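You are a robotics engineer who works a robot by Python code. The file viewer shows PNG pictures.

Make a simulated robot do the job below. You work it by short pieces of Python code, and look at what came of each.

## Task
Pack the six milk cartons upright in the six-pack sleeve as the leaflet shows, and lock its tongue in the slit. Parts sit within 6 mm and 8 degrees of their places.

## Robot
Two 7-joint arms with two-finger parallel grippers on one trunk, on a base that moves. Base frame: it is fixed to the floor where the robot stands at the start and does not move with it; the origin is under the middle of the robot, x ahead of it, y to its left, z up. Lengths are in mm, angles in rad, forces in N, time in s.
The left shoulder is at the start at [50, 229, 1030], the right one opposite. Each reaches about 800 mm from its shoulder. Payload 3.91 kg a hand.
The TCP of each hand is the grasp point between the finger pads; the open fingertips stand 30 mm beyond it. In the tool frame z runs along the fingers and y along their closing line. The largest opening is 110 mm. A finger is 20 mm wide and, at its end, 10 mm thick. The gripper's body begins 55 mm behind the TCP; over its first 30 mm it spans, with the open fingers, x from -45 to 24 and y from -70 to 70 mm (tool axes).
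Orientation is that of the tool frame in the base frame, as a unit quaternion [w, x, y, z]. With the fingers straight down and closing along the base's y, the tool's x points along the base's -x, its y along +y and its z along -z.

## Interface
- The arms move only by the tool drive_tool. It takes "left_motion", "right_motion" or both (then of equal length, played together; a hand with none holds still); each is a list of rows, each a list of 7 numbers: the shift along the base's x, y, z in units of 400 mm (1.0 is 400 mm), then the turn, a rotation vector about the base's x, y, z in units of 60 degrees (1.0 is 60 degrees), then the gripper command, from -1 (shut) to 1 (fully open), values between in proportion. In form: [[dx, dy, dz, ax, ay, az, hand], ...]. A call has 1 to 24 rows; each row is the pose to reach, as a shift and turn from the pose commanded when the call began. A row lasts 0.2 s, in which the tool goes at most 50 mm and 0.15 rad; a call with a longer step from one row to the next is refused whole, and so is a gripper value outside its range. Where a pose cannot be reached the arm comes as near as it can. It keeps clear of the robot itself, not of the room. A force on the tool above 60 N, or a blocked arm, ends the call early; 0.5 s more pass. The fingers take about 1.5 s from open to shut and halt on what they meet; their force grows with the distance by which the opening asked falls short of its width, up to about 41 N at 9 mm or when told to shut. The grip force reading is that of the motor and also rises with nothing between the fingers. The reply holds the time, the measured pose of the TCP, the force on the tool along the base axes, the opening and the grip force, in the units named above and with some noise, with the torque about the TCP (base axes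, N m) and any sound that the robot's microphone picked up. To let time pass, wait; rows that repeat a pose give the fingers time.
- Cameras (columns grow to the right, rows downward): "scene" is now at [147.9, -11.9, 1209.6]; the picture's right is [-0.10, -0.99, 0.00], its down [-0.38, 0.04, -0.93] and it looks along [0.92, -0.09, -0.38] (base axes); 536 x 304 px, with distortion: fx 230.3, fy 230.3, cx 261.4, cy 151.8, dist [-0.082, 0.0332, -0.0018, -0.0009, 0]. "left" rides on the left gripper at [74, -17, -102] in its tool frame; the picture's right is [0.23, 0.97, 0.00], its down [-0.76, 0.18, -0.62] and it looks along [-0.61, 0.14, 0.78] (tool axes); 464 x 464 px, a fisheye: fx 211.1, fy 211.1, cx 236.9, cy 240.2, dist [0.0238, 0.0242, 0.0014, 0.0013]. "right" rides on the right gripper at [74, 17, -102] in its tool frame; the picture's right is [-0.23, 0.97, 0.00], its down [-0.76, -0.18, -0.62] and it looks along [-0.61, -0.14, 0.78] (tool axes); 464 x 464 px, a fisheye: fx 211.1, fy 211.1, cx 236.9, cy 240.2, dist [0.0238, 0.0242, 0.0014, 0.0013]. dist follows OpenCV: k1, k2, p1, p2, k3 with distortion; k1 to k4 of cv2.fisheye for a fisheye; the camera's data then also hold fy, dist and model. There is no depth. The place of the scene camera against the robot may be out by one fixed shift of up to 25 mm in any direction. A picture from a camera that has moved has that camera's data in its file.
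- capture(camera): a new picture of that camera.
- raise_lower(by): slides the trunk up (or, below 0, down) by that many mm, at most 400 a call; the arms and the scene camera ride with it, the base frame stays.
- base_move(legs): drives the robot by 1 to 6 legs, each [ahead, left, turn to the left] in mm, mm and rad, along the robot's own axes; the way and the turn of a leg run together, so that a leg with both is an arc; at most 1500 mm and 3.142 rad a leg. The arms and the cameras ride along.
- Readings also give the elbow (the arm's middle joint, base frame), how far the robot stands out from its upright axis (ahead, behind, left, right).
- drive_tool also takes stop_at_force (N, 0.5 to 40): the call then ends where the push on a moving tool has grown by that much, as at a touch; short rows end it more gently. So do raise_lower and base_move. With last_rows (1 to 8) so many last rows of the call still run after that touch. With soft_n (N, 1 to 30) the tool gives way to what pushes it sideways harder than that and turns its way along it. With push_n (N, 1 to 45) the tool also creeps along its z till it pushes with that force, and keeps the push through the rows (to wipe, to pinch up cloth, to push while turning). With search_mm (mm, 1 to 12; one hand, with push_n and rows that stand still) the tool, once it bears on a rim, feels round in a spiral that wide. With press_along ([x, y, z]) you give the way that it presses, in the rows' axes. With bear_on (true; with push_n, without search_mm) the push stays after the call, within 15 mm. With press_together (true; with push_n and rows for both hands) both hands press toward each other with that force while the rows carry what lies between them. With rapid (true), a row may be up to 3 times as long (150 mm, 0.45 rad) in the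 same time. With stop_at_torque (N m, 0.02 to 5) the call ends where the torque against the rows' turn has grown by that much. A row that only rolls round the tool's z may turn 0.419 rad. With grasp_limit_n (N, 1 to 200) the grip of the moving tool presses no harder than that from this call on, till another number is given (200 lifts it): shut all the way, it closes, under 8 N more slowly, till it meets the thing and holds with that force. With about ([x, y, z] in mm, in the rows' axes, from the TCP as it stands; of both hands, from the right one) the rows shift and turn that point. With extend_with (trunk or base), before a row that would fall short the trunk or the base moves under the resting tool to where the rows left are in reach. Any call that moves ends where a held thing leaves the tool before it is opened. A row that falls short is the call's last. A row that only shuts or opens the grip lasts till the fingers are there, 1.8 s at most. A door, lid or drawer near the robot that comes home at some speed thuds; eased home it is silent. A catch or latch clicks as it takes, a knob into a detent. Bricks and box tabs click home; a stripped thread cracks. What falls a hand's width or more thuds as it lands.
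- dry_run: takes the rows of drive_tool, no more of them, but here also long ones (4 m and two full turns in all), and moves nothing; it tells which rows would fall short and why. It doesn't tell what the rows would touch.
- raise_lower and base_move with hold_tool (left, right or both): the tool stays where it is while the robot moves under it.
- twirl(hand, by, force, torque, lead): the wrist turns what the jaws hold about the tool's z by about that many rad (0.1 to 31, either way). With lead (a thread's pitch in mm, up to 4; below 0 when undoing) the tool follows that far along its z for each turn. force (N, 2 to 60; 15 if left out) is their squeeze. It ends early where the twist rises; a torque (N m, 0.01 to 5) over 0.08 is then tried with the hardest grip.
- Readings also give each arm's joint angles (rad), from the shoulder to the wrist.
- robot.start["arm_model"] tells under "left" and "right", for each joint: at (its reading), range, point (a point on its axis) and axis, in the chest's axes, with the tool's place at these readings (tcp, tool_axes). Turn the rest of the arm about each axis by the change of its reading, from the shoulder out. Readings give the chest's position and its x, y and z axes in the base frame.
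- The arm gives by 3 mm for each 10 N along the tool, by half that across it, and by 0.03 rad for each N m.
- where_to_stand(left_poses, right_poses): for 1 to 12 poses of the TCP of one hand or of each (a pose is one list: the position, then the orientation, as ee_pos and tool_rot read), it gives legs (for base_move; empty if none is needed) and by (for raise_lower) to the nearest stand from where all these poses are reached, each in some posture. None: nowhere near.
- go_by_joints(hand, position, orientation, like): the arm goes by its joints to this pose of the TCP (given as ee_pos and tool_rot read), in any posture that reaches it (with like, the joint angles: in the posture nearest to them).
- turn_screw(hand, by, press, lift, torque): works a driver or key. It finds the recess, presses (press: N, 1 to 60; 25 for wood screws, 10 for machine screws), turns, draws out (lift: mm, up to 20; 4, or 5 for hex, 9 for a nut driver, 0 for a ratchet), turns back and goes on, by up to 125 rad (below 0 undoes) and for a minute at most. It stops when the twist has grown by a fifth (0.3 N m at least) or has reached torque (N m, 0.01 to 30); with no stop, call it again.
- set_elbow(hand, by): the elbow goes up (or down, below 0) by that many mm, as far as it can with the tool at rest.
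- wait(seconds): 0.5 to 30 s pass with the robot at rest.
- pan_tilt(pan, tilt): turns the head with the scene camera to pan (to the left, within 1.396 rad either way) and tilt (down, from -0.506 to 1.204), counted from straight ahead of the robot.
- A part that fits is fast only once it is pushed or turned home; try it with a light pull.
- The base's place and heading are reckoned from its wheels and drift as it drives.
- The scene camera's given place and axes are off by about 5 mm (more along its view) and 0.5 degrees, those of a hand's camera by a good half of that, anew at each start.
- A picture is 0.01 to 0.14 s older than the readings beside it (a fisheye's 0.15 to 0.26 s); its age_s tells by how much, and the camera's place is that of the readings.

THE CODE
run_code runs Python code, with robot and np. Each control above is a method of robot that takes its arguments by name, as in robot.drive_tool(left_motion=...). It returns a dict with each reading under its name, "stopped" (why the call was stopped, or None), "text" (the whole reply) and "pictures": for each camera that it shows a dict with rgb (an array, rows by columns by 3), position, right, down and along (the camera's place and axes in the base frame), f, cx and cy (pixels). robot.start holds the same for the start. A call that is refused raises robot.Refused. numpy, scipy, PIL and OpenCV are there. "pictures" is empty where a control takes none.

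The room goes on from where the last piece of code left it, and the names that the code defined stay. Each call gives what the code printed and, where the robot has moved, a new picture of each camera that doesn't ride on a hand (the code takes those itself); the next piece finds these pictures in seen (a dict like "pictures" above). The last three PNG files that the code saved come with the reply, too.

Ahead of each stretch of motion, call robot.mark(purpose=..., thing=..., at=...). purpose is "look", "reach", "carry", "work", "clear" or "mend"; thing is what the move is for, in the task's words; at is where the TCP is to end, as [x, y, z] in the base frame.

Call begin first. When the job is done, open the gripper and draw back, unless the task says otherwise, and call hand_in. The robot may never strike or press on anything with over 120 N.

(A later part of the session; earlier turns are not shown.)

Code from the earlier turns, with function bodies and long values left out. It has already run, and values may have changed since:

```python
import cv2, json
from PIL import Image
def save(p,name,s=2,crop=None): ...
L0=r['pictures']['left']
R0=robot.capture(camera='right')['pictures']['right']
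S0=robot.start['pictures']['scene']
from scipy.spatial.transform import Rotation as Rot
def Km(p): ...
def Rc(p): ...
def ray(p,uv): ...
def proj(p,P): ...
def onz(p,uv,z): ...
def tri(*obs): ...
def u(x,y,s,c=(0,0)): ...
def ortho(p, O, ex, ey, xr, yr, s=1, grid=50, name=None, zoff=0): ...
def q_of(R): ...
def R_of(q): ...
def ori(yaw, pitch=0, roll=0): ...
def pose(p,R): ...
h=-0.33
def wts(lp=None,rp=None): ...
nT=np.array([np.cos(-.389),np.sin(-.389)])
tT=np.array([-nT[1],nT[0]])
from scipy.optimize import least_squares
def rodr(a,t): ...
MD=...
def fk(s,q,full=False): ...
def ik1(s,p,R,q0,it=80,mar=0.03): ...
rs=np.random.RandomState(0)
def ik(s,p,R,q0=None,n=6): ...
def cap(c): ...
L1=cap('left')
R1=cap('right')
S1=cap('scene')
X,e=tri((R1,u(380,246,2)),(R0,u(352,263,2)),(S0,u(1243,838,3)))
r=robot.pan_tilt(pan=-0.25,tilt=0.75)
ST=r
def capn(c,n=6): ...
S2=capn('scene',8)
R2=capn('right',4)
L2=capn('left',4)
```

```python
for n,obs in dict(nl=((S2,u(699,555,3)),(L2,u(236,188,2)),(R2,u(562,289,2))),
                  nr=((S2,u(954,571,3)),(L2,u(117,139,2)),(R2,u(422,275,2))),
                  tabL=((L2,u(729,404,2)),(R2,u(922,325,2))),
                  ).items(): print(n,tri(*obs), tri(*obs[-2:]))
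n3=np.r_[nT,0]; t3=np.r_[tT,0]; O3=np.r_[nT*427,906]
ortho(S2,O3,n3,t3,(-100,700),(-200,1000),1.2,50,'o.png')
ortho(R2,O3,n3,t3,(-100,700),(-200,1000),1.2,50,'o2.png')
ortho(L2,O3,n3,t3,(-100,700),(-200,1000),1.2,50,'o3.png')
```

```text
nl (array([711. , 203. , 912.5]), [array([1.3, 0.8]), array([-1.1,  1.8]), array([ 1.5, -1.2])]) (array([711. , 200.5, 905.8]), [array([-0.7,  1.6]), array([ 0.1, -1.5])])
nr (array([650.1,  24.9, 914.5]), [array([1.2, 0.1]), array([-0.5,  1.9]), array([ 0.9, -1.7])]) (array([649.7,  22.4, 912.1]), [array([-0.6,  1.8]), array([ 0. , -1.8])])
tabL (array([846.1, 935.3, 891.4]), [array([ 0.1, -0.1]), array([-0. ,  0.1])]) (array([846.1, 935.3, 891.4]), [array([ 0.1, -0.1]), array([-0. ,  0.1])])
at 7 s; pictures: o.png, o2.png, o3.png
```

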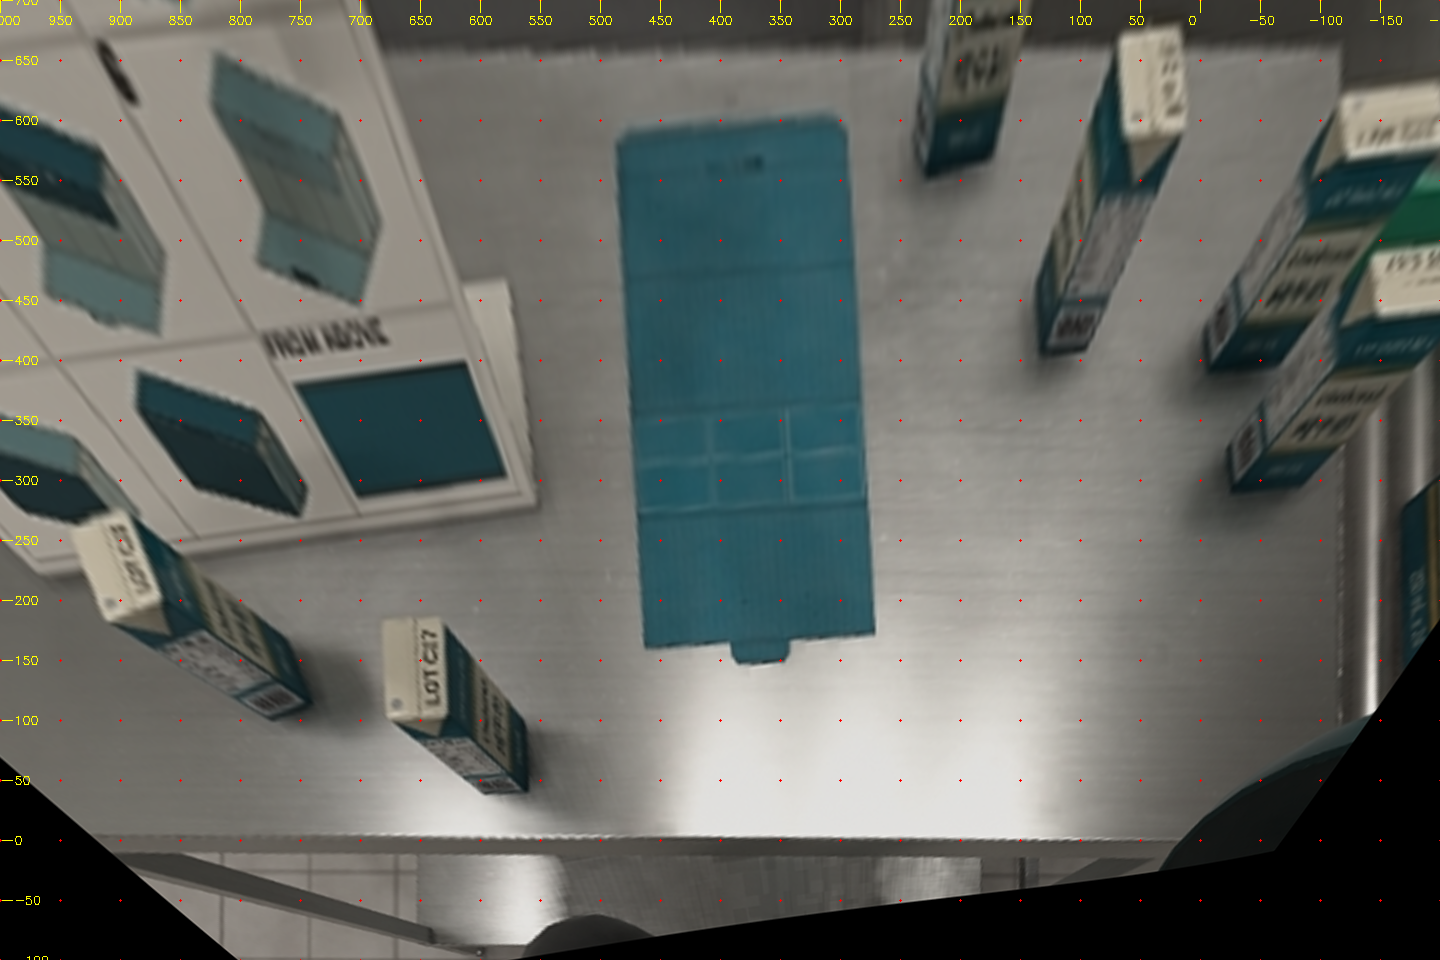

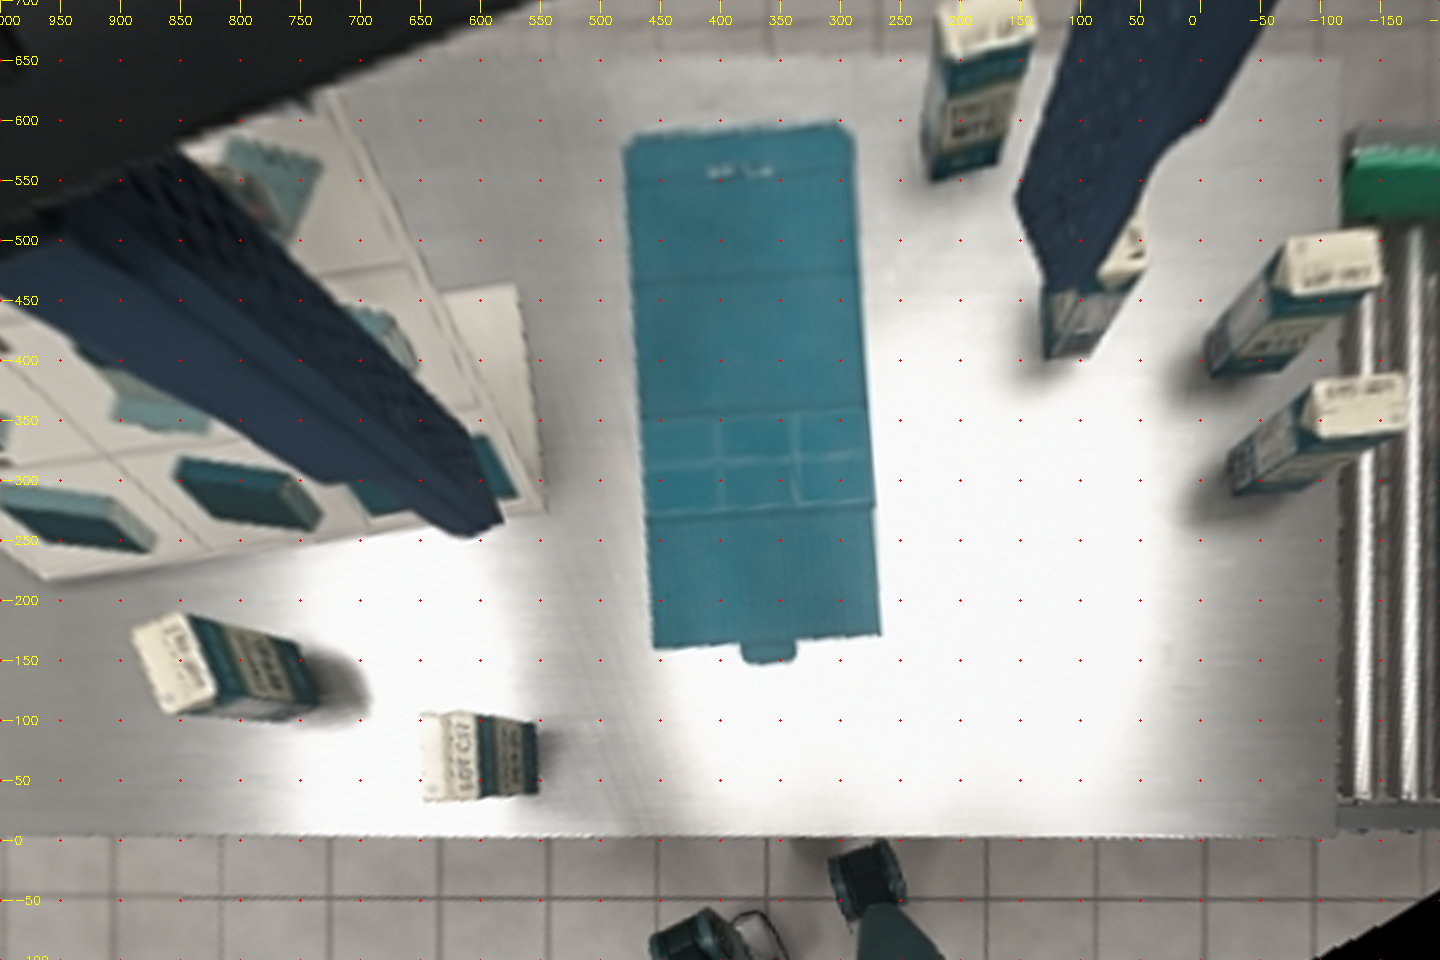

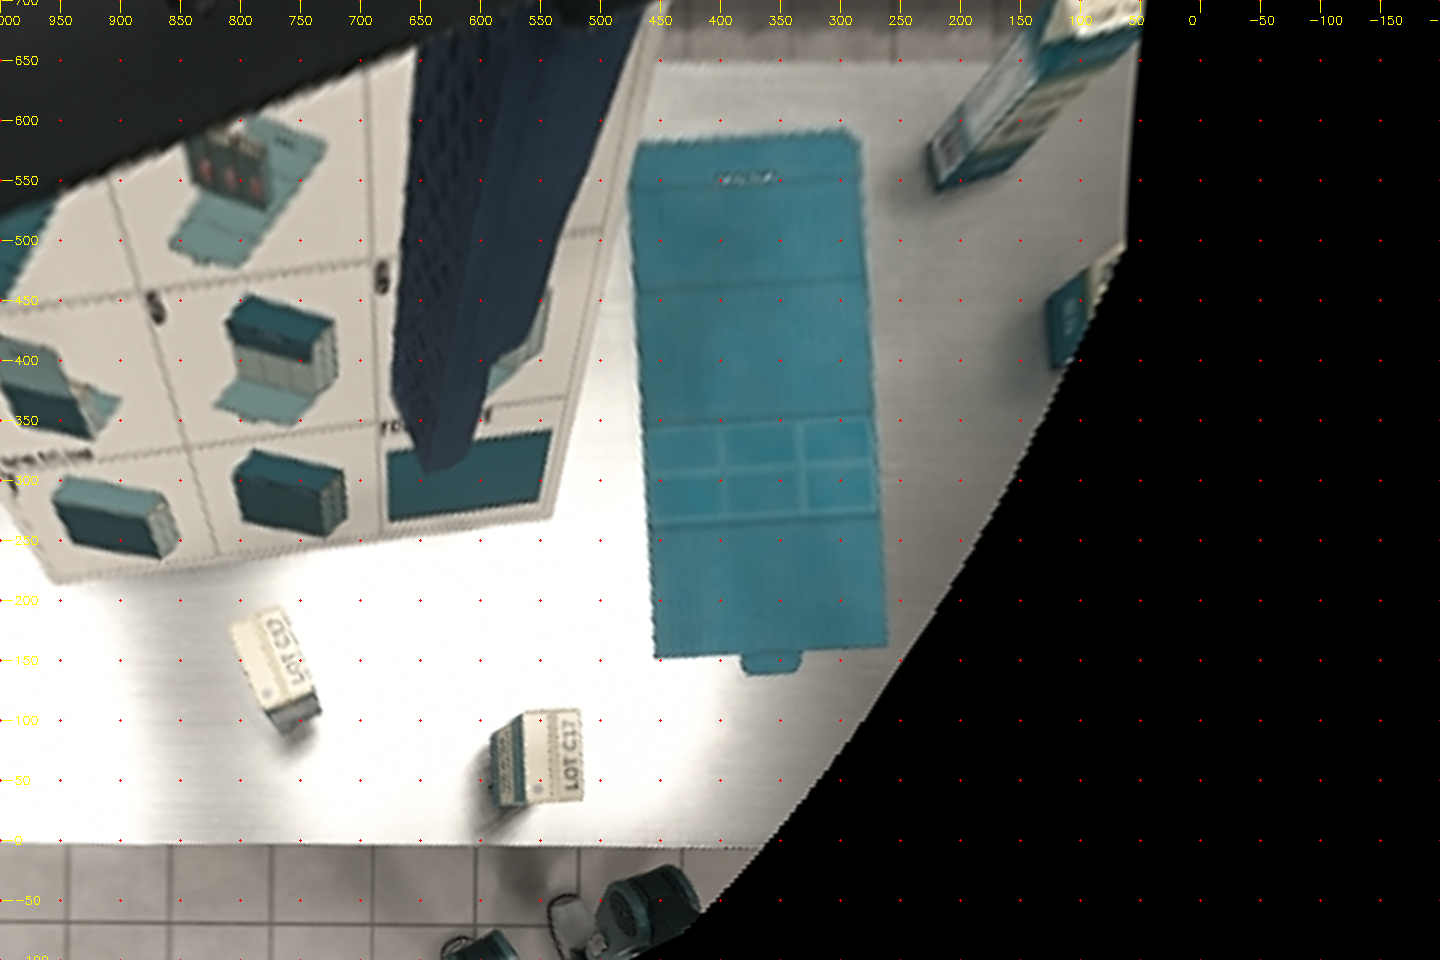

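```python
HT=-0.389; ZT=906.
def T2B(d,l,z): return np.r_[nT*(427+d)+tT*l,z]
def B2T(p): p=np.array(p,float); return np.array([p[:2]@nT-427,p[:2]@tT,p[2]])
def oT(yaw=0,pitch=0,roll=0): return ori(HT+yaw,pitch,roll)
def chest(st=None):
    st=st or ST; return np.array(st['chest position']),np.array(st['chest axes']).T
def ikB(s,p,R,q0=None,n=6,ch=None):
    c,A=ch or chest(); return ik(s,A.T@(np.array(p)-c),A.T@R.as_matrix(),q0,n)
def allsol(s,p,R,ch=None,n=40):
    c,A=ch or chest(); out=[]
    for k in range(n):
        q,e=ik1(s,A.T@(np.array(p)-c),A.T@R.as_matrix(),rs.uniform(MD[s]['rng'][:,0],MD[s]['rng'][:,1]))
        if e<2e-3: out.append(np.r_[q,c+A@fk(s,q,True)[2][3]])
    return np.array(out)
print(fk('right',np.zeros(7))[1].round(2)); print(fk('left',np.zeros(7))[1].round(2))
for s,P in (('right',T2B(70,250,1000)),('left',T2B(70,290,1000))):
  for yaw in (-1.57,0,1.57,3.14):
    a=allsol(s,P,oT(yaw)); a=a[np.argsort(a[:,-1])] if len(a) else a
    print(s,yaw,len(a)); print(a[::max(1,len(a)//5)].round(2))
```

```text
[[-1. -0.  0.]
 [-0.  1. -0.]
 [-0. -0. -1.]]
[[-1. -0.  0.]
 [-0.  1.  0.]
 [-0.  0. -1.]]
right -1.57 11
[[   0.93    0.93   -0.82    2.41   -1.67    1.98    0.14  466.57 -219.99 1073.21]
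 [   1.85    1.07   -1.82    2.41   -1.49    1.47    0.14  462.59 -241.8  1219.99]
 [   1.89    1.06   -1.87    2.41   -1.48    1.44    0.14  462.23 -240.92 1226.58]
 [  -0.64    2.38    0.57    2.41   -1.28    0.97    0.04  452.14 -186.94 1354.6 ]
 [  -0.53    2.54    0.43    2.41   -1.17    0.8    -0.04  447.2  -149.72 1394.37]
 [  -0.53    2.54    0.42    2.41   -1.16    0.79   -0.04  447.04 -149.74 1394.47]]
right 0 13
[[   0.93    0.93   -0.82    2.41   -1.67    1.98   -1.43  466.62 -219.96 1073.24]
 [   1.81    1.07   -1.79    2.41    1.64   -1.48    1.72  462.83 -242.37 1214.99]
 [  -1.08    2.12    1.08    2.41    1.69   -1.34    1.7   460.56 -235.28 1254.78]
 [  -0.73    2.29    0.68    2.41    1.8    -1.08    1.65  454.69 -204.92 1328.19]
 [   2.47    0.8    -2.53    2.41   -1.3     1.01   -1.51  453.08 -193.73 1345.37]
 [  -0.53    2.54    0.43    2.41    1.98   -0.8     1.53  447.18 -149.72 1394.39]
 [  -0.53    2.54    0.42    2.41    1.98   -0.79    1.53  447.1  -149.73 1394.43]]
right 1.57 14
[[   0.93    0.93   -0.82    2.41    1.47   -1.98    0.14  466.63 -219.92 1073.15]
 [   0.95    0.94   -0.85    2.41    1.48   -1.96    0.14  466.68 -221.81 1077.62]
 [   0.97    0.95   -0.87    2.41    1.48   -1.95    0.14  466.66 -223.5  1081.7 ]
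 [   1.66    1.08   -1.62    2.41    1.62   -1.56    0.15  463.84 -243.79 1193.12]
 [  -0.75    2.28    0.71    2.41    1.8    -1.1     0.08  455.25 -207.66 1323.34]
 [   2.45    0.82   -2.5     2.41    1.83   -1.04    0.07  453.77 -198.22 1338.75]
 [  -0.53    2.54    0.43    2.41    1.98   -0.8    -0.04  447.17 -149.73 1394.39]]
right 3.14 16
[[   0.93    0.93   -0.82    2.41   -1.67    1.98    1.71  466.55 -220.03 1073.3 ]
 [   1.11    1.01   -1.03    2.41   -1.62    1.85    1.72  466.35 -233.1  1109.55]
 [   1.41    1.07   -1.35    2.41   -1.56    1.68    1.72  465.19 -242.36 1157.24]
 [  -1.12    2.11    1.13    2.41    1.68   -1.37   -1.43  461.04 -237.08 1247.25]
 [   2.47    0.79   -2.53    2.41   -1.3     1.      1.63  453.   -193.04 1346.33]
 [  -0.53    2.54    0.42    2.41    1.98   -0.79   -1.61  447.15 -149.73 1394.4 ]]
left -1.57 12
[[   1.19   -0.33   -1.22    1.47    1.13   -1.98   -0.32  570.76  359.43 1079.44]
 [   1.19   -0.33   -1.22    1.46    1.13   -1.98   -0.32  570.95  359.54 1079.83]
 [   1.2    -0.33   -1.22    1.46   -2.      1.97    2.83  571.84  360.19 1081.49]
 [   1.22   -0.32   -1.24    1.46    1.17   -1.95   -0.31  574.85  362.44 1087.31]
 [   1.35   -0.29   -1.35    1.46    1.32   -1.82   -0.26  587.25  371.56 1119.48]
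 [   1.88   -0.29   -1.8     1.46    1.91   -1.3    -0.29  581.    371.21 1263.5 ]]
left 0 15
[[   1.22   -0.32   -1.24    1.46   -1.98    1.95   -1.88  574.09  361.8  1085.87]
 [   1.26   -0.31   -1.28    1.47   -1.93    1.91   -1.86  579.14  365.59 1096.69]
 [   1.41   -0.27   -1.4     1.46   -1.75    1.76   -1.82  591.45  374.86 1136.14]
 [   1.57   -0.26   -1.54    1.47    1.57   -1.6     1.34  596.21  379.32 1179.94]
 [   1.85   -0.28   -1.77    1.46   -1.27    1.33   -1.85  583.92  372.92 1255.51]]
left 1.57 15
[[   1.19   -0.33   -1.22    1.46    1.13   -1.98    2.82  570.73  359.36 1079.44]
 [   1.19   -0.33   -1.22    1.46   -2.01    1.98   -0.32  570.8   359.38 1079.6 ]
 [   1.22   -0.32   -1.24    1.46    1.16   -1.95    2.83  574.28  361.92 1086.29]
 [   1.63   -0.26   -1.59    1.46   -1.51    1.55   -0.24  595.71  379.24 1196.16]
 [   1.97   -0.31   -1.88    1.46   -1.11    1.21   -0.33  569.88  364.31 1287.29]]
left 3.14 13
[[   1.19   -0.33   -1.22    1.46    1.13   -1.98   -1.89  570.83  359.42 1079.64]
 [   1.2    -0.33   -1.22    1.46    1.13   -1.97   -1.89  571.33  359.78 1080.57]
 [   1.26   -0.31   -1.28    1.46   -1.92    1.91    1.28  579.45  365.75 1097.53]
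 [   1.3    -0.3    -1.31    1.46    1.27   -1.87   -1.85  583.3   368.65 1107.33]
 [   1.43   -0.27   -1.42    1.46    1.42   -1.74   -1.82  592.68  375.79 1142.66]
 [   1.66   -0.26   -1.62    1.46   -1.48    1.51    1.33  594.91  378.88 1205.45]
 [   2.13   -0.37   -2.01    1.46   -0.89    1.07    1.15  544.99  348.49 1322.65]]
at 7 s; pictures: none, as the robot has not moved
```

```python
from scipy.interpolate import PchipInterpolator, CubicSpline
GR={'left':1.0,'right':1.0}
def g_of(w): return float(np.clip(w/55.-1,-1,1))
def cur(s): return np.array(ST[s+'_ee_pos'],float),R_of(ST[s+'_tool_rot'])
def dense(s,wps,start=None):
    p0,R0=start or cur(s); P=[p0];V=[np.zeros(3)];G=[GR[s]];Rs=[R0]
    for w in wps:
        p=P[-1] if w[0] is None else np.array(w[0],float); R=Rs[-1] if w[1] is None else w[1]
        P.append(p);Rs.append(R);G.append(g_of(w[2]) if len(w)>2 and w[2] is not None else G[-1])
    P=np.array(P);G=np.array(G); t=[0]
    Q=[Rs[0].as_quat()]
    for i in range(1,len(P)):
        q=Rs[i].as_quat(); Q.append(q if q@Q[-1]>0 else -q)
        t.append(t[-1]+max(np.linalg.norm(P[i]-P[i-1]),300*(Rs[i]*Rs[i-1].inv()).magnitude(),60*abs(G[i]-G[i-1]),1e-3))
    tt=np.linspace(0,t[-1],400)
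    PT=np.array([B2T(p) for p in P]); PP=PchipInterpolator(t,PT)(tt)
    PP=np.array([T2B(*x) for x in PP]); RR=Rot.from_quat(PchipInterpolator(t,np.array(Q))(tt)); GG=np.interp(tt,t,G)
    return PP,RR,GG
def cost(D,v,w):
    PP,RR,GG=D
    return np.r_[0,np.cumsum(np.maximum.reduce([np.linalg.norm(np.diff(PP,axis=0),axis=1)/v,(RR[1:]*RR[:-1].inv()).magnitude()/w,np.abs(np.diff(GG))/0.3])+1e-9)]
def prof(n,ramp):
    x=(np.arange(n)+.5); vv=np.minimum(1,np.minimum(x+.3,n-x+.3)/ramp) if ramp else np.ones(n); return np.cumsum(vv)/vv.sum(),vv.sum()
def mkrows(s,D,c,fr,start=None):
    p0,R0=start or cur(s); PP,RR,GG=D; idx=np.interp(fr*c[-1],c,np.arange(len(c))); rows=[];poses=[]
    for x in idx:
        i=min(int(x),len(c)-2);a=x-i; p=PP[i]*(1-a)+PP[i+1]*a; R=Rot.from_rotvec((RR[i+1]*RR[i].inv()).as_rotvec()*a)*RR[i]
        rv=(R*R0.inv()).as_rotvec()
        rows.append([*((p-p0)/400),*(rv/(np.pi/3)),float(np.clip(GG[i]*(1-a)+GG[i+1]*a,-1,1))]); poses.append((p,R))
    return [[float(v) for v in r] for r in rows],poses
def plan(left=None,right=None,v=42,w=0.135,ramp=2.5,hold=0,pre=0,start={}):
    Ds={s:dense(s,x,start.get(s)) for s,x in (('left',left),('right',right)) if x}; cs={s:cost(D,v,w) for s,D in Ds.items()}
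    C=max(c[-1] for c in cs.values()); n=1
    while prof(n,ramp)[1]<C: n+=1
    fr=np.r_[np.zeros(pre),prof(n,ramp)[0],np.ones(hold)]; kw={}
    for s in Ds: kw[s+'_motion'],POSES[s]=mkrows(s,Ds[s],cs[s],fr,start.get(s))
    return kw
POSES={}
def ypr(R):
    M=(Rot.from_euler('z',-HT)*R).as_matrix(); return 'z',M[:,2].round(3),'y',M[:,1].round(3)
def rep(r=None):
    r=r or ST
    if r.get('stopped'): print('STOPPED:',r['stopped'])
    for s in ('left','right'):
        F=np.array(r[s+'_contact_force']); 
        print(s,'T',B2T(r[s+'_ee_pos']).round(1),*ypr(R_of(r[s+'_tool_rot'])),'F',np.r_[F[:2]@nT,F[:2]@tT,F[2]].round(1),'w',r[s+'_width'],'gf',r[s+'_finger_force'],'q',np.round(r[s+'_joint angles'],2),'elb',B2T(r[s+'_elbow']).round())
    known=('time_s','left_','right_','trunk','robot x','stands out','chest','head')
    for l in r['text'].split('\n'):
        if not l.startswith(known): print('>>',l)
    print('t',r['time_s'],'chest',r['chest position'])
def dry(kw):
    t=robot.dry_run(**kw)['text']; print('dry',len(list(kw.values())[0]),'rows:',t); return t
def run(kw,quiet=False,**opt):
    global ST
    r=robot.drive_tool(**kw,**opt); ST=r
    for s in ('left','right'):
        if s+'_motion' in kw: GR[s]=kw[s+'_motion'][-1][6]
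    if not quiet or r.get('stopped'): rep()
    return r
robot.mark(purpose='reach',thing='six-pack sleeve',at=list(T2B(314,366,938)))
kw=plan(right=[(T2B(305,362,1120),oT(-0.25)),(T2B(314,366,1000),oT(-0.4))])
dry(kw)
```

```text
dry 13 rows: every row is in reach
at 7 s; pictures: scene
```

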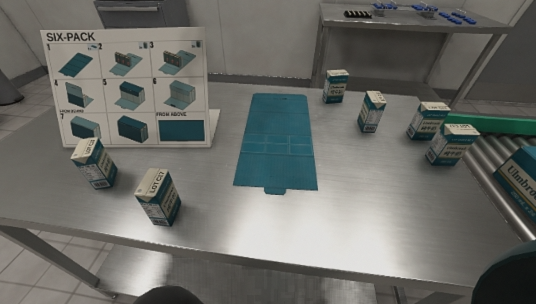

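```python
PICS={}
def shot(name,c,n=3):
    p=capn(c,n); p['cam']=c; p['st']=ST; PICS[name]=p; return p
for nm,p,c in (('S2',S2,'scene'),('L2',L2,'left'),('R2',R2,'right')): p['cam']=c;p['st']=ST;PICS[nm]=p
run(kw)
R3=shot('R3','right'); S3=shot('S3','scene')
save(R3,'r.png',2.5); save(S3,'s.png',3)
ortho(R3,O3,n3,t3,(100,520),(200,560),2.5,20,'o.png')
```

```text
left T [  76.1  749.3 1319.1] z [ 0.  0. -1.] y [-0.381  0.925  0.   ] F [ 1.4  0.  -0.1] w 109.8 gf 0.1 q [ 2.35  0.5  -1.89  0.97 -1.04  2.02 -2.66] elb [-192.  757. 1370.]
right T [312.  366.9 998.8] z [ 0.004 -0.    -1.   ] y [0.387 0.922 0.002] F [-0.7 -0.7 -0.1] w 110.1 gf 0.1 q [ 1.91  0.44 -2.16  1.22 -1.11  1.28 -1.73] elb [ 142.  132. 1264.]
>> right joints allow a turn about the tool's z of: [4.887, -1.222]
t 9.7 chest [251.4, 249.3, 1179.0]
at 10 s; pictures: scene, r.png, s.png, o.png
```

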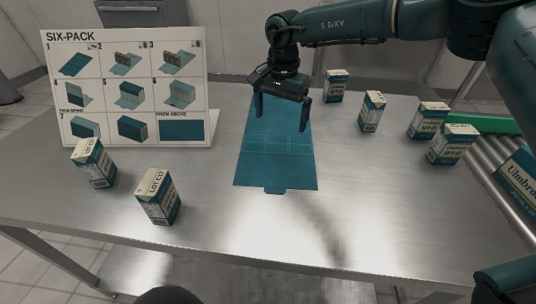

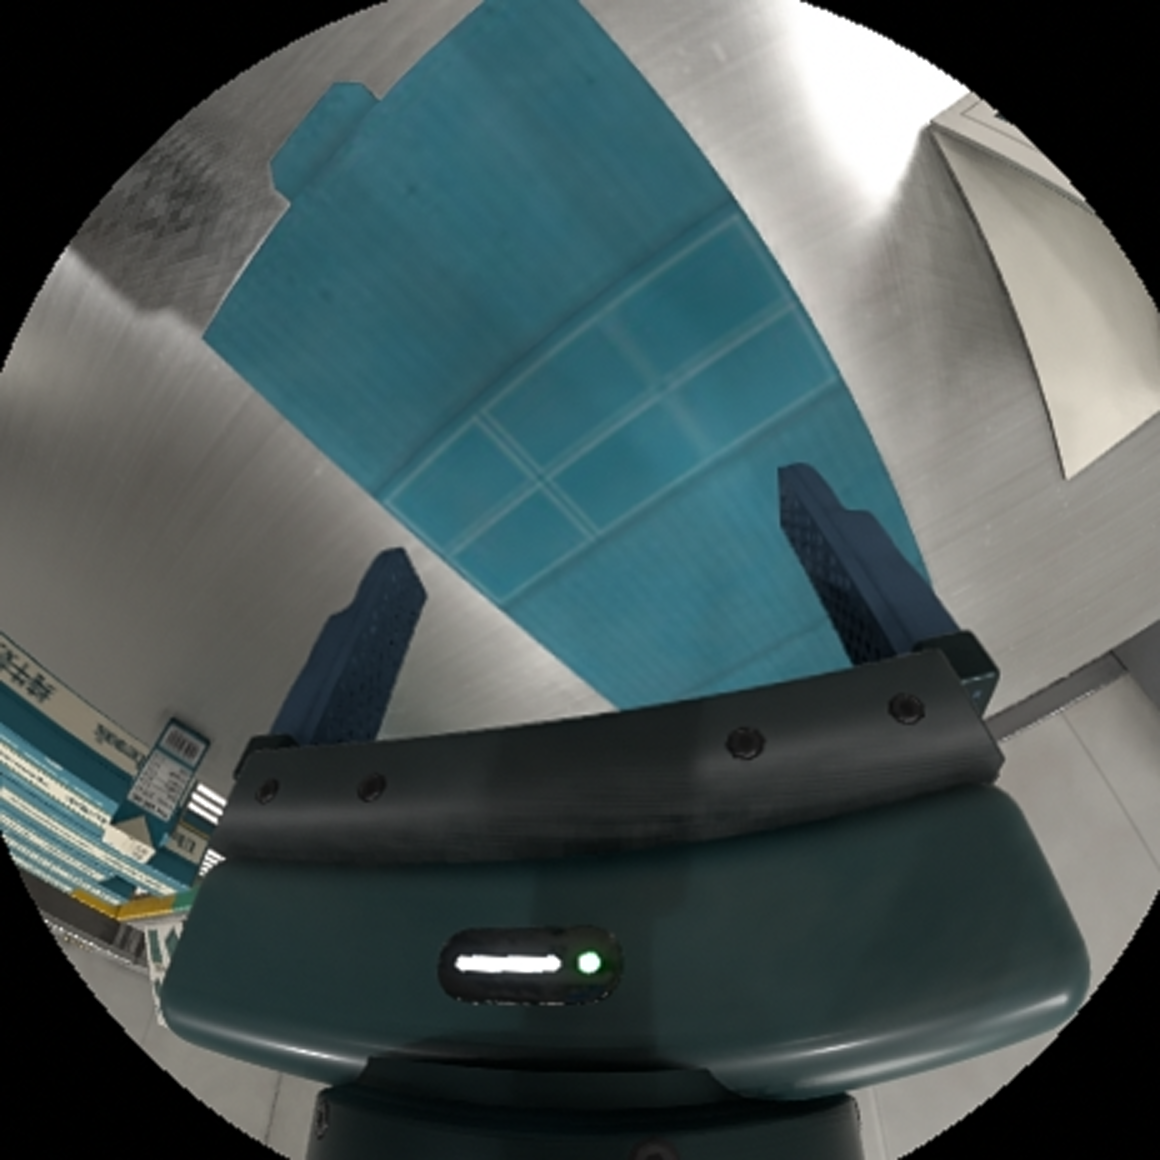

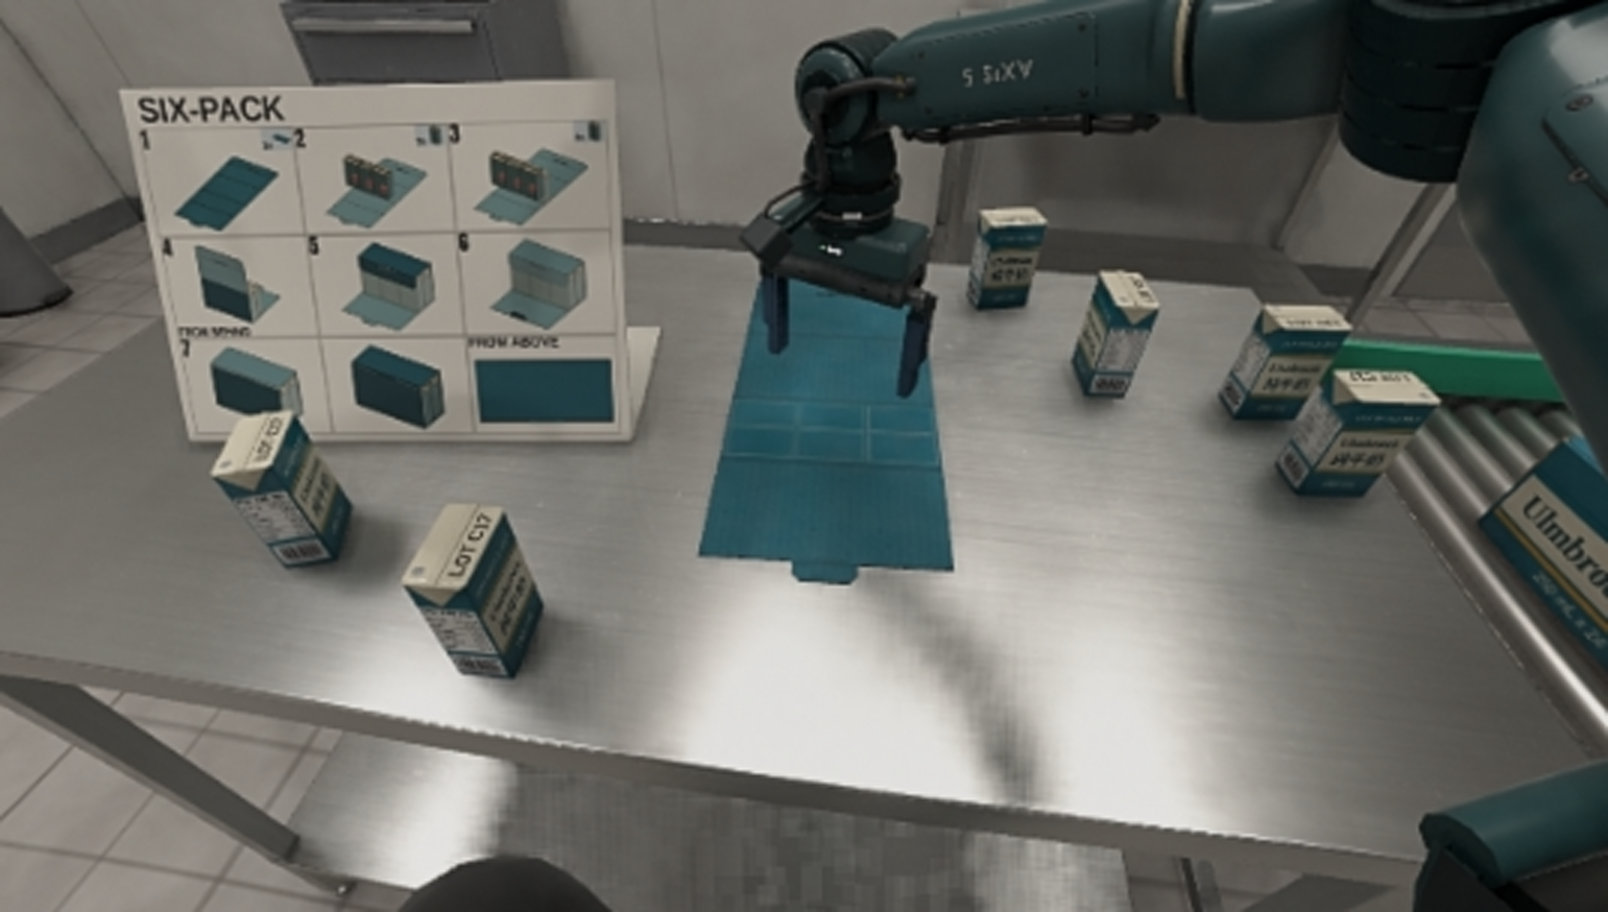

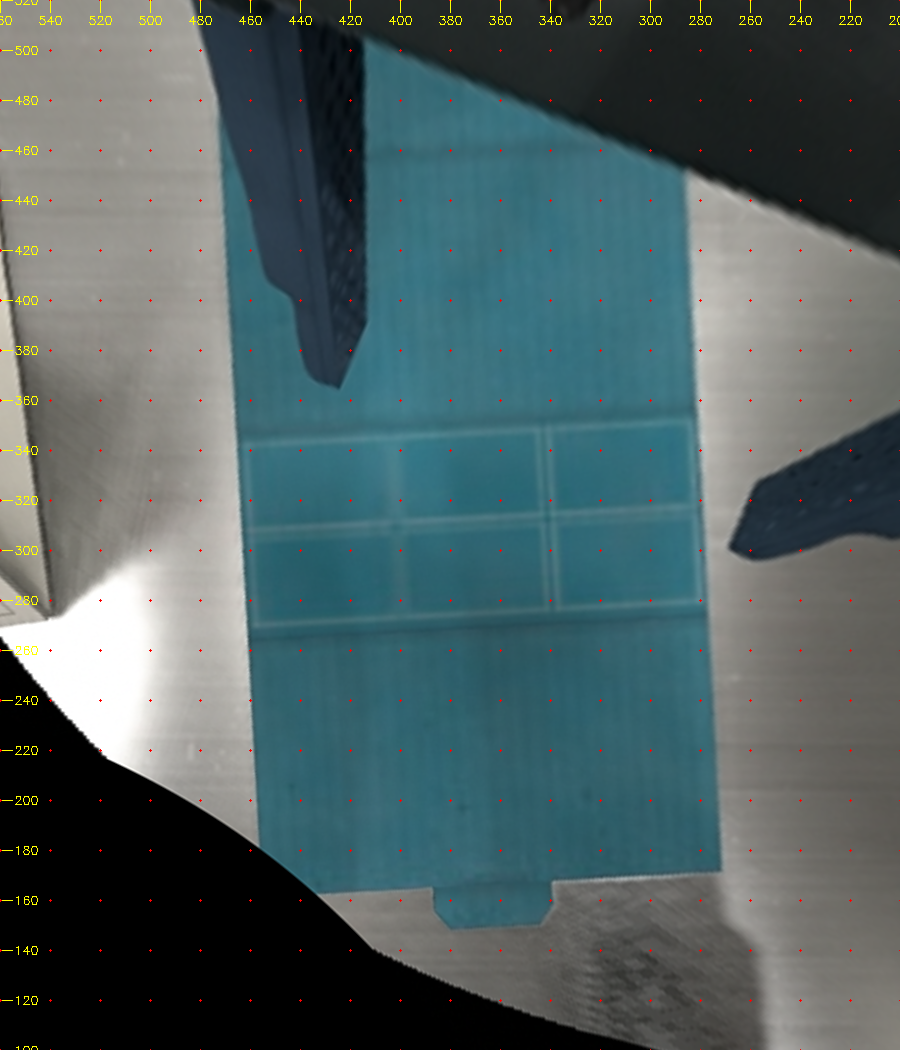

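```python
run(plan(right=[(T2B(315,368.5,945),oT(-0.4))],v=25))
run(plan(right=[(T2B(315,368.5,915),oT(-0.4))],v=2.5,ramp=0),stop_at_force=4)
R4=shot('R4','right'); save(R4,'r.png',2.5)
```

```text
left T [  75.9  749.4 1319.1] z [ 0.  0. -1.] y [-0.381  0.925  0.   ] F [ 0.3  0.6 -0.1] w 109.8 gf 0.1 q [ 2.35  0.5  -1.89  0.97 -1.04  2.01 -2.66] elb [-192.  757. 1370.]
right T [315.2 369.5 946.3] z [-0.006  0.    -1.   ] y [ 0.395  0.919 -0.002] F [1.2 0.3 0.8] w 110.1 gf 0.1 q [ 1.8   0.41 -2.17  1.17 -1.15  1.21 -1.74] elb [ 147.  139. 1237.]
>> right joints allow a turn about the tool's z of: [4.887, -1.222]
t 11.1 chest [251.3, 249.4, 1179.0]
STOPPED: stopped in row 8 (right hand): the force on the tool changed by as much as was asked; the commanded pose now lies on the row's line, as far along as the tool got
left T [  75.8  749.5 1319.1] z [ 0.  0. -1.] y [-0.381  0.925  0.   ] F [-0.2 -0.3 -0.4] w 109.8 gf 0.0 q [ 2.35  0.5  -1.89  0.97 -1.04  2.02 -2.66] elb [-192.  757. 1370.]
right T [316.8 369.  933.3] z [ 0.  0. -1.] y [0.392 0.92  0.   ] F [-0.1 -0.7  0.8] w 110.1 gf 0.0 q [ 1.78  0.41 -2.18  1.17 -1.16  1.19 -1.74] elb [ 153.  142. 1227.]
>> right joints allow a turn about the tool's z of: [4.887, -1.222]
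>> stopped in row 8 (right hand): the force on the tool changed by as much as was asked; the commanded pose now lies on the row's line, as far along as the tool got
t 13.2 chest [251.3, 249.5, 1179.0]
at 13 s; pictures: scene, r.png
```

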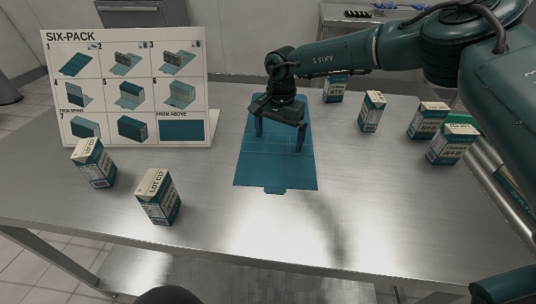

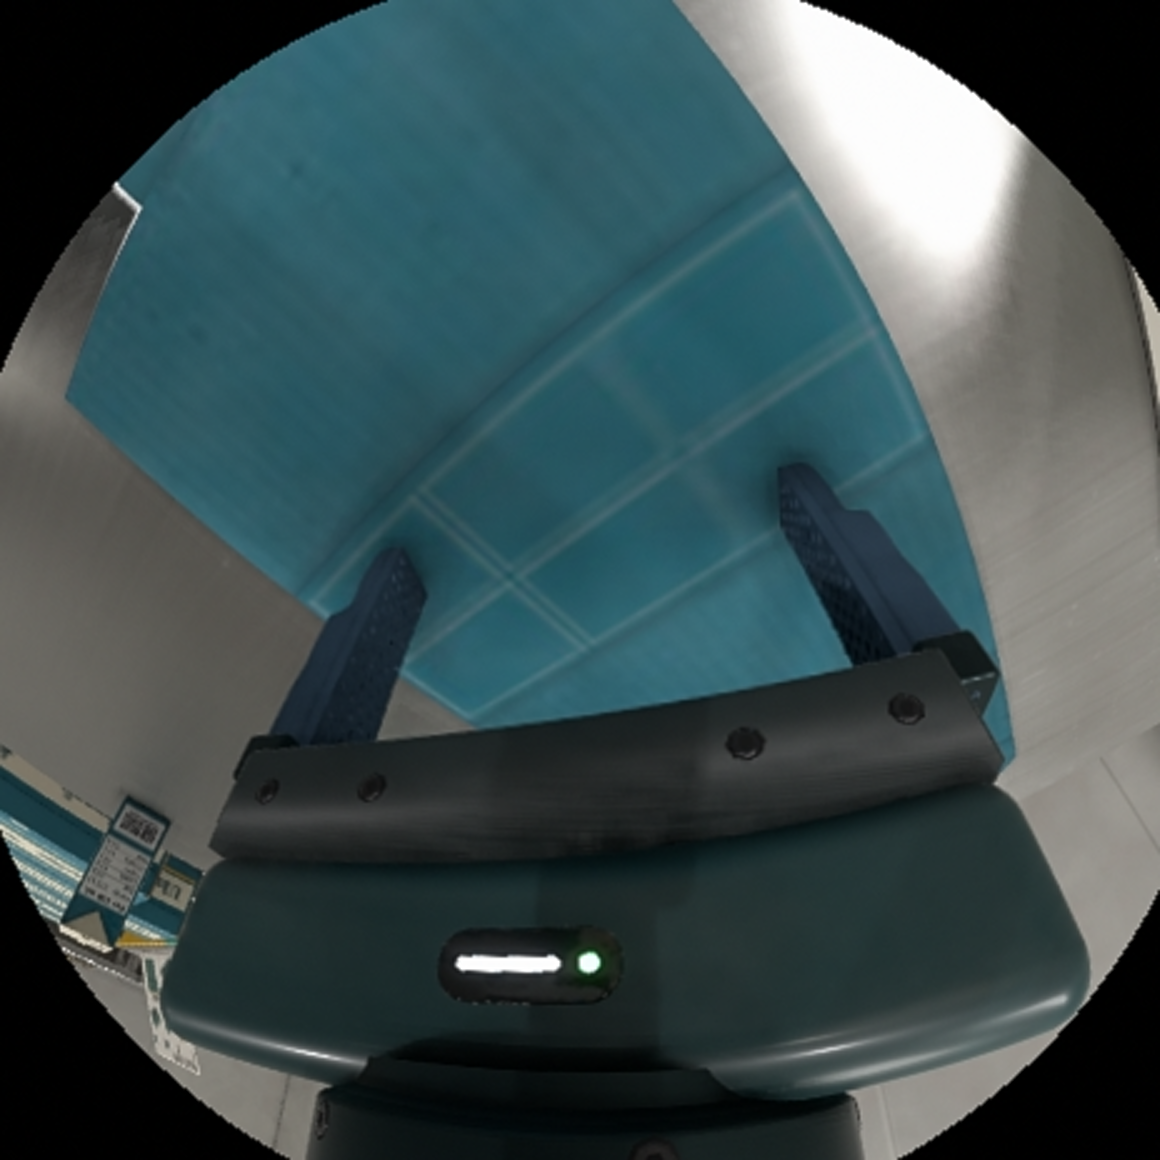

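```python
CAL={c:np.zeros(6) for c in ('left','right','scene')}
def cor(p,cal=None):
    x=(CAL if cal is None else cal)[p['cam']]; q=dict(p); R=Rot.from_matrix(Rc(p)).as_matrix()
    q['position']=p['position']+R@x[:3]; R2_=R@Rot.from_rotvec(x[3:]).as_matrix(); q['right'],q['down'],q['along']=R2_.T; return q
def toolpts(p,pts):
    s=p['cam']; st=p['st']; return np.array(st[s+'_ee_pos'])+R_of(st[s+'_tool_rot']).apply(pts)
tips=np.array([[10,55,30],[-10,55,30],[10,-55,30],[-10,-55,30.]])
print((proj(R4,toolpts(R4,tips))+.5)*2.5-.5); print((proj(L2,toolpts(L2,tips))+.5)*2-.5)
def gridcrop(p,c,half=20,s=10):
    x0=int(round(c[0]))-half;y0=int(round(c[1]))-half
    im=cv2.copyMakeBorder(p['rgb'],60,60,60,60,cv2.BORDER_CONSTANT)[y0+60:y0+60+2*half,x0+60:x0+60+2*half].astype(float)
    lo,hi=np.percentile(im,1),np.percentile(im,99); im=np.clip((im-lo)/(hi-lo+1)*255,0,255).astype(np.uint8)
    im=cv2.resize(im,None,fx=s,fy=s,interpolation=cv2.INTER_CUBIC)
    for x in range((x0//5+1)*5,x0+2*half,5):
        X=int((x-x0+.5)*s); cv2.line(im,(X,0),(X,6),(255,255,0),1); cv2.putText(im,str(x),(X-12,18),0,.38,(255,255,0),1)
        for y in range((y0//5+1)*5,y0+2*half,5): cv2.circle(im,(X,int((y-y0+.5)*s)),1,(255,0,0),-1)
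    for y in range((y0//5+1)*5,y0+2*half,5):
        Y=int((y-y0+.5)*s); cv2.putText(im,str(y),(0,Y+4),0,.38,(255,255,0),1)
    return im
def sheet(ims,name,cols=4):
    H=max(i.shape[0] for i in ims);W=max(i.shape[1] for i in ims); rows=-(-len(ims)//cols); out=np.zeros((rows*(H+4),cols*(W+4),3),np.uint8)
    for k,i in enumerate(ims): out[(k//cols)*(H+4):(k//cols)*(H+4)+i.shape[0],(k%cols)*(W+4):(k%cols)*(W+4)+i.shape[1]]=i
    Image.fromarray(out).save(name)
sheet([gridcrop(R4,(320,200),26,12),gridcrop(R4,(155,235),26,12),gridcrop(L2,(145,195),26,12),gridcrop(L2,(318,228),26,12)],'g.png',2)
```

```text
[[782.219 453.421]
 [784.865 514.801]
 [410.85  530.602]
 [435.919 582.486]]
[[620.298 422.681]
 [600.273 464.411]
 [322.32  361.156]
 [320.322 410.432]]
at 13 s; pictures: g.png
```

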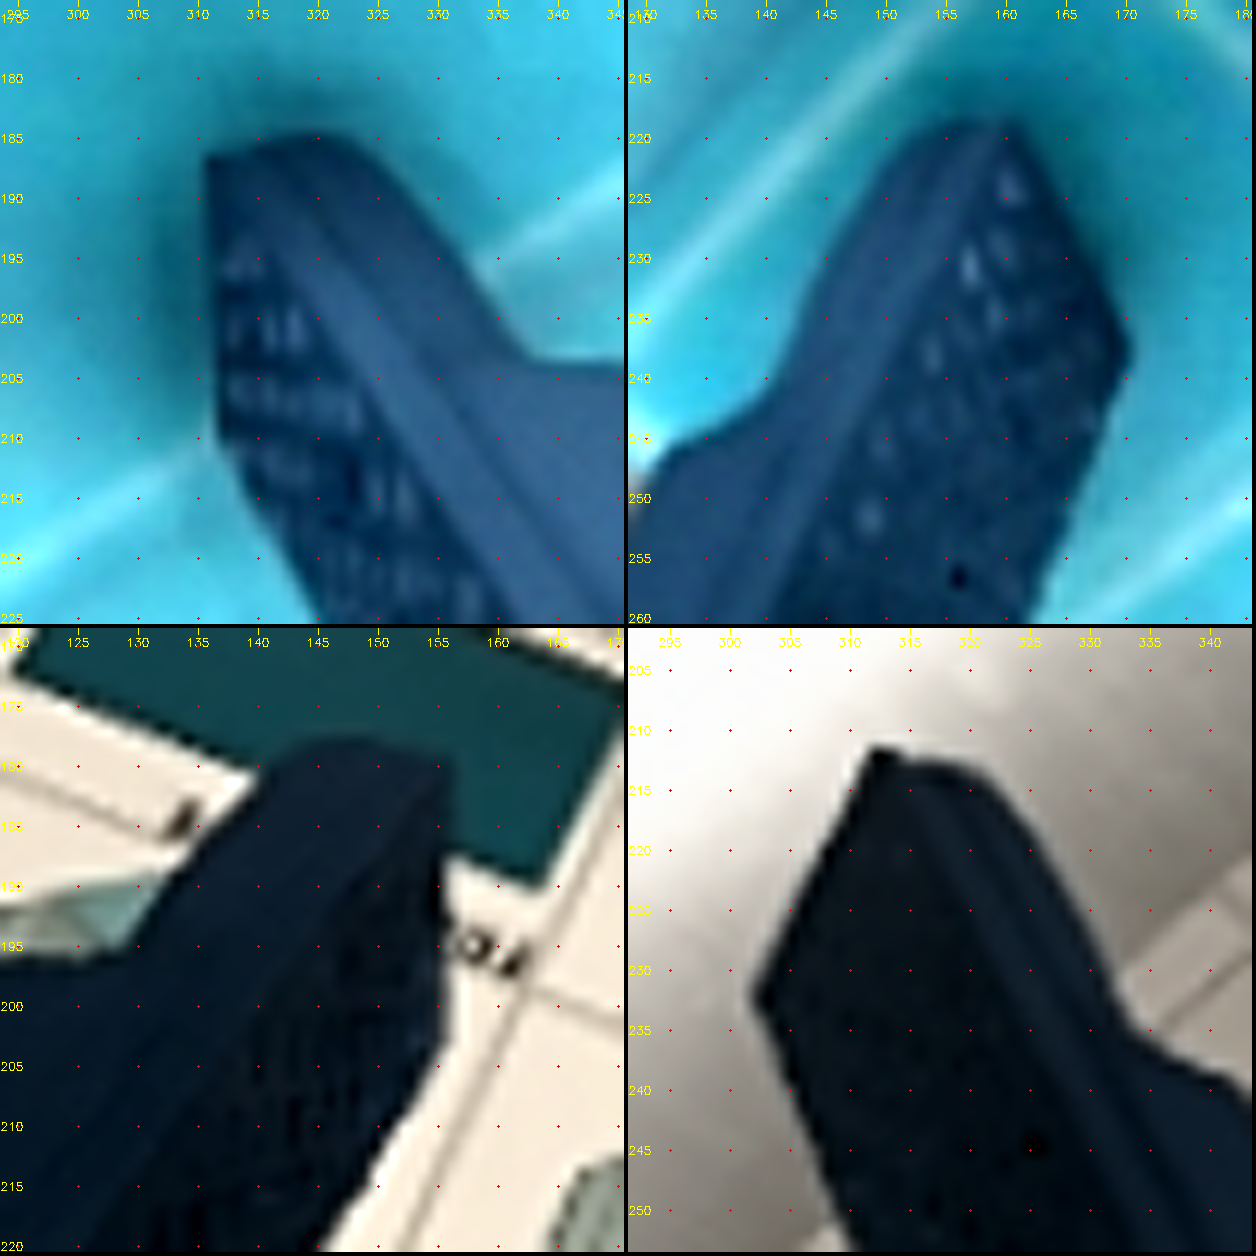

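```python
TIP={'right':(R4,[(310.5,186.5),(311.5,210),(160.7,218.3),(170.7,238)]),'left':(L2,[(312,211.2),(301.8,232),(156.5,179.5),(156,203)])}
OBS={} # name -> dict(z=known or None, obs=[(pic,uv)])
def add(n,z,*obs): OBS.setdefault(n,dict(z=z,obs=[]))['obs']+=list(obs)
ZB=902.
def fromortho(p,x,y,O,ex,ey,xr,yr,s): return proj(p,np.array(O,float)+(xr[1]-y/s)*np.array(ex)+(yr[1]-x/s)*np.array(ey))
fo=lambda p,x,y: fromortho(p,x,y,[687,111,908],[np.cos(h),np.sin(h),0],[-np.sin(h),np.cos(h),0],(-50,460),(-150,150),2.5)
O3=np.r_[nT*427,906]
fo2=lambda p,x,y: fromortho(p,x,y,O3,n3,t3,(-100,700),(-200,1000),1.2)
add('G1',ZB,(R3,u(540,479,2.5)),(R4,u(511,576,2.5)),(R2,fo(R2,463,776)),(S2,fo(S2,445,772)),(L2,fo2(L2,802,467)))
add('G2',ZB,(R3,u(662,391,2.5)),(R4,u(680,454,2.5)),(R2,fo(R2,304,777)),(S2,fo(S2,288,773)),(L2,fo2(L2,724,471)))
add('NR',ZB,(R3,u(203,338,2.5)),(R4,u(66,398,2.5)),(R2,fo(R2,619,1154)),(S2,fo(S2,606,1155)),(L2,fo2(L2,888,645)))
add('NL',ZB,(R2,fo(R2,146,1155)),(S2,fo(S2,126,1157)),(L2,fo2(L2,654,658)))
add('TR',ZB,(R3,u(290,205,2.5)),(R4,u(141,208,2.5)),(R2,fo(R2,441,1154)),(S2,fo(S2,427,1156)))
add('leafc',None,(R3,u(930,121,2.5)),(R2,fo2(R2,548,511)),(S2,fo2(S2,539,507)),(L2,fo2(L2,552,517)))
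add('leafb',901,(R3,u(1068,479,2.5)),(R2,fo2(R2,517,285)),(S2,fo2(S2,507,279)))
add('leafl',None,(R2,fo2(R2,48,580)),(S2,fo2(S2,42,575)),(L2,fo2(L2,55,584)))
add('tabL',900.5,(L2,u(729,404,2)),(R2,u(922,325,2)))
add('tabFR',900.5,(S2,fo2(S2,1343,44)),(R2,fo2(R2,1340,56)))
def BA(verbose=True):
    names=list(OBS); cams=['left','right','scene']
    X0=[onz(OBS[n]['obs'][0][0],OBS[n]['obs'][0][1],OBS[n]['z']) if OBS[n]['z'] else tri(*OBS[n]['obs'])[0] for n in names]
    x0=np.r_[np.concatenate([CAL[c] for c in cams]),np.ravel(X0),0,0]
    def res(x,show=False):
        cal={c:x[6*i:6*i+6] for i,c in enumerate(cams)}; r=[]
        for c in cams:
            sp,sr=(12,.009) if c=='scene' else (3,.005); r+=list(cal[c][:3]/sp)+list(cal[c][3:]/sr)
        r+=[x[-2]/1.0,x[-1]/1.0]
        for c,(p,uv) in TIP.items():
            e=proj(cor(p,cal),toolpts(p,tips+[0,0,x[-2]]))-np.array(uv); r+=list(e.ravel()/0.7)
            if show: print('tip',c,e.round(1).tolist())
        for i,n in enumerate(names):
            X=x[18+3*i:21+3*i]; o=OBS[n]
            if o['z']: r.append((X[2]-o['z']-x[-1])/0.3)
            es=[proj(cor(p,cal),X)-uv for p,uv in o['obs']]; r+=list(np.ravel(es)/0.7)
            if show: print(n,B2T(X).round(1),np.round(es,1).tolist())
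        return np.array(r)
    s=least_squares(res,x0,loss='soft_l1',x_scale='jac')
    for i,c in enumerate(cams): CAL[c]=s.x[6*i:6*i+6]; print(c,CAL[c][:3].round(1),np.degrees(CAL[c][3:]).round(2))
    print('tipz,dz',s.x[-2:])
    if verbose: res(s.x,True)
BA()
def orthoT(p,z,dr,lr,s=2,grid=20,name=None): return ortho(cor(p),np.r_[nT*427,z],n3,t3,dr,lr,s,grid,name)
orthoT(R2,901,(-50,650),(-150,850),1.4,50,'o.png'); orthoT(R3,902,(130,480),(220,520),3,20,'o2.png')
```

```text
left [-0.1 -0.8  6.1] [-0.23  0.29 -0.18]
right [ 2.2 -4.   0.7] [-0.01 -0.01  0.22]
scene [4.7 1.1 2.4] [-0.51 -0.16  0.11]
tipz,dz [-0.451  0.11 ]
tip right [[-0.2, -0.4], [-0.0, 0.7], [-0.0, -0.6], [0.4, 0.2]]
tip left [[0.1, -0.3], [-0.3, 0.4], [0.3, -1.3], [-0.1, 0.9]]
G1 [315.2 340.7 902.1] [[-0.7, 3.5], [0.3, -0.4], [0.6, -0.2], [0.0, 0.1], [0.5, 0.3]]
G2 [311.7 403.2 902.1] [[-0.3, 1.9], [0.2, -0.5], [0.1, -0.2], [0.1, 0.1], [-0.0, -0.0]]
NR [168.5 268.1 902.1] [[-4.9, 3.4], [0.2, -0.8], [-0.0, 0.2], [-0.3, -0.2], [0.2, 0.4]]
NL [156.5 459.3 902.1] [[0.5, -0.1], [0.0, -0.1], [-0.4, -0.1]]
TR [164.1 338.8 902.1] [[-4.4, 1.2], [0.9, -1.0], [-0.3, -0.0], [0.1, -0.2]]
leafc [272.5 545.7 902.1] [[0.2, -0.0], [-0.2, 0.0], [0.2, 0.1], [0.1, -0.2]]
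leafb [458.4 571.1 901.1] [[0.3, 0.3], [0.1, -0.8], [0.3, 0.4]]
leafl [215.4 958.  904.6] [[-0.7, -0.3], [-0.4, -0.1], [-0.1, 0.2]]
tabL [   2.3 1177.4  900.6] [[-0.0, -0.3], [0.3, 0.4]]
tabFR [ 650.3 -116.1  900.6] [[0.1, 0.0], [0.1, 0.0]]
at 13 s; pictures: o.png, o2.png
```

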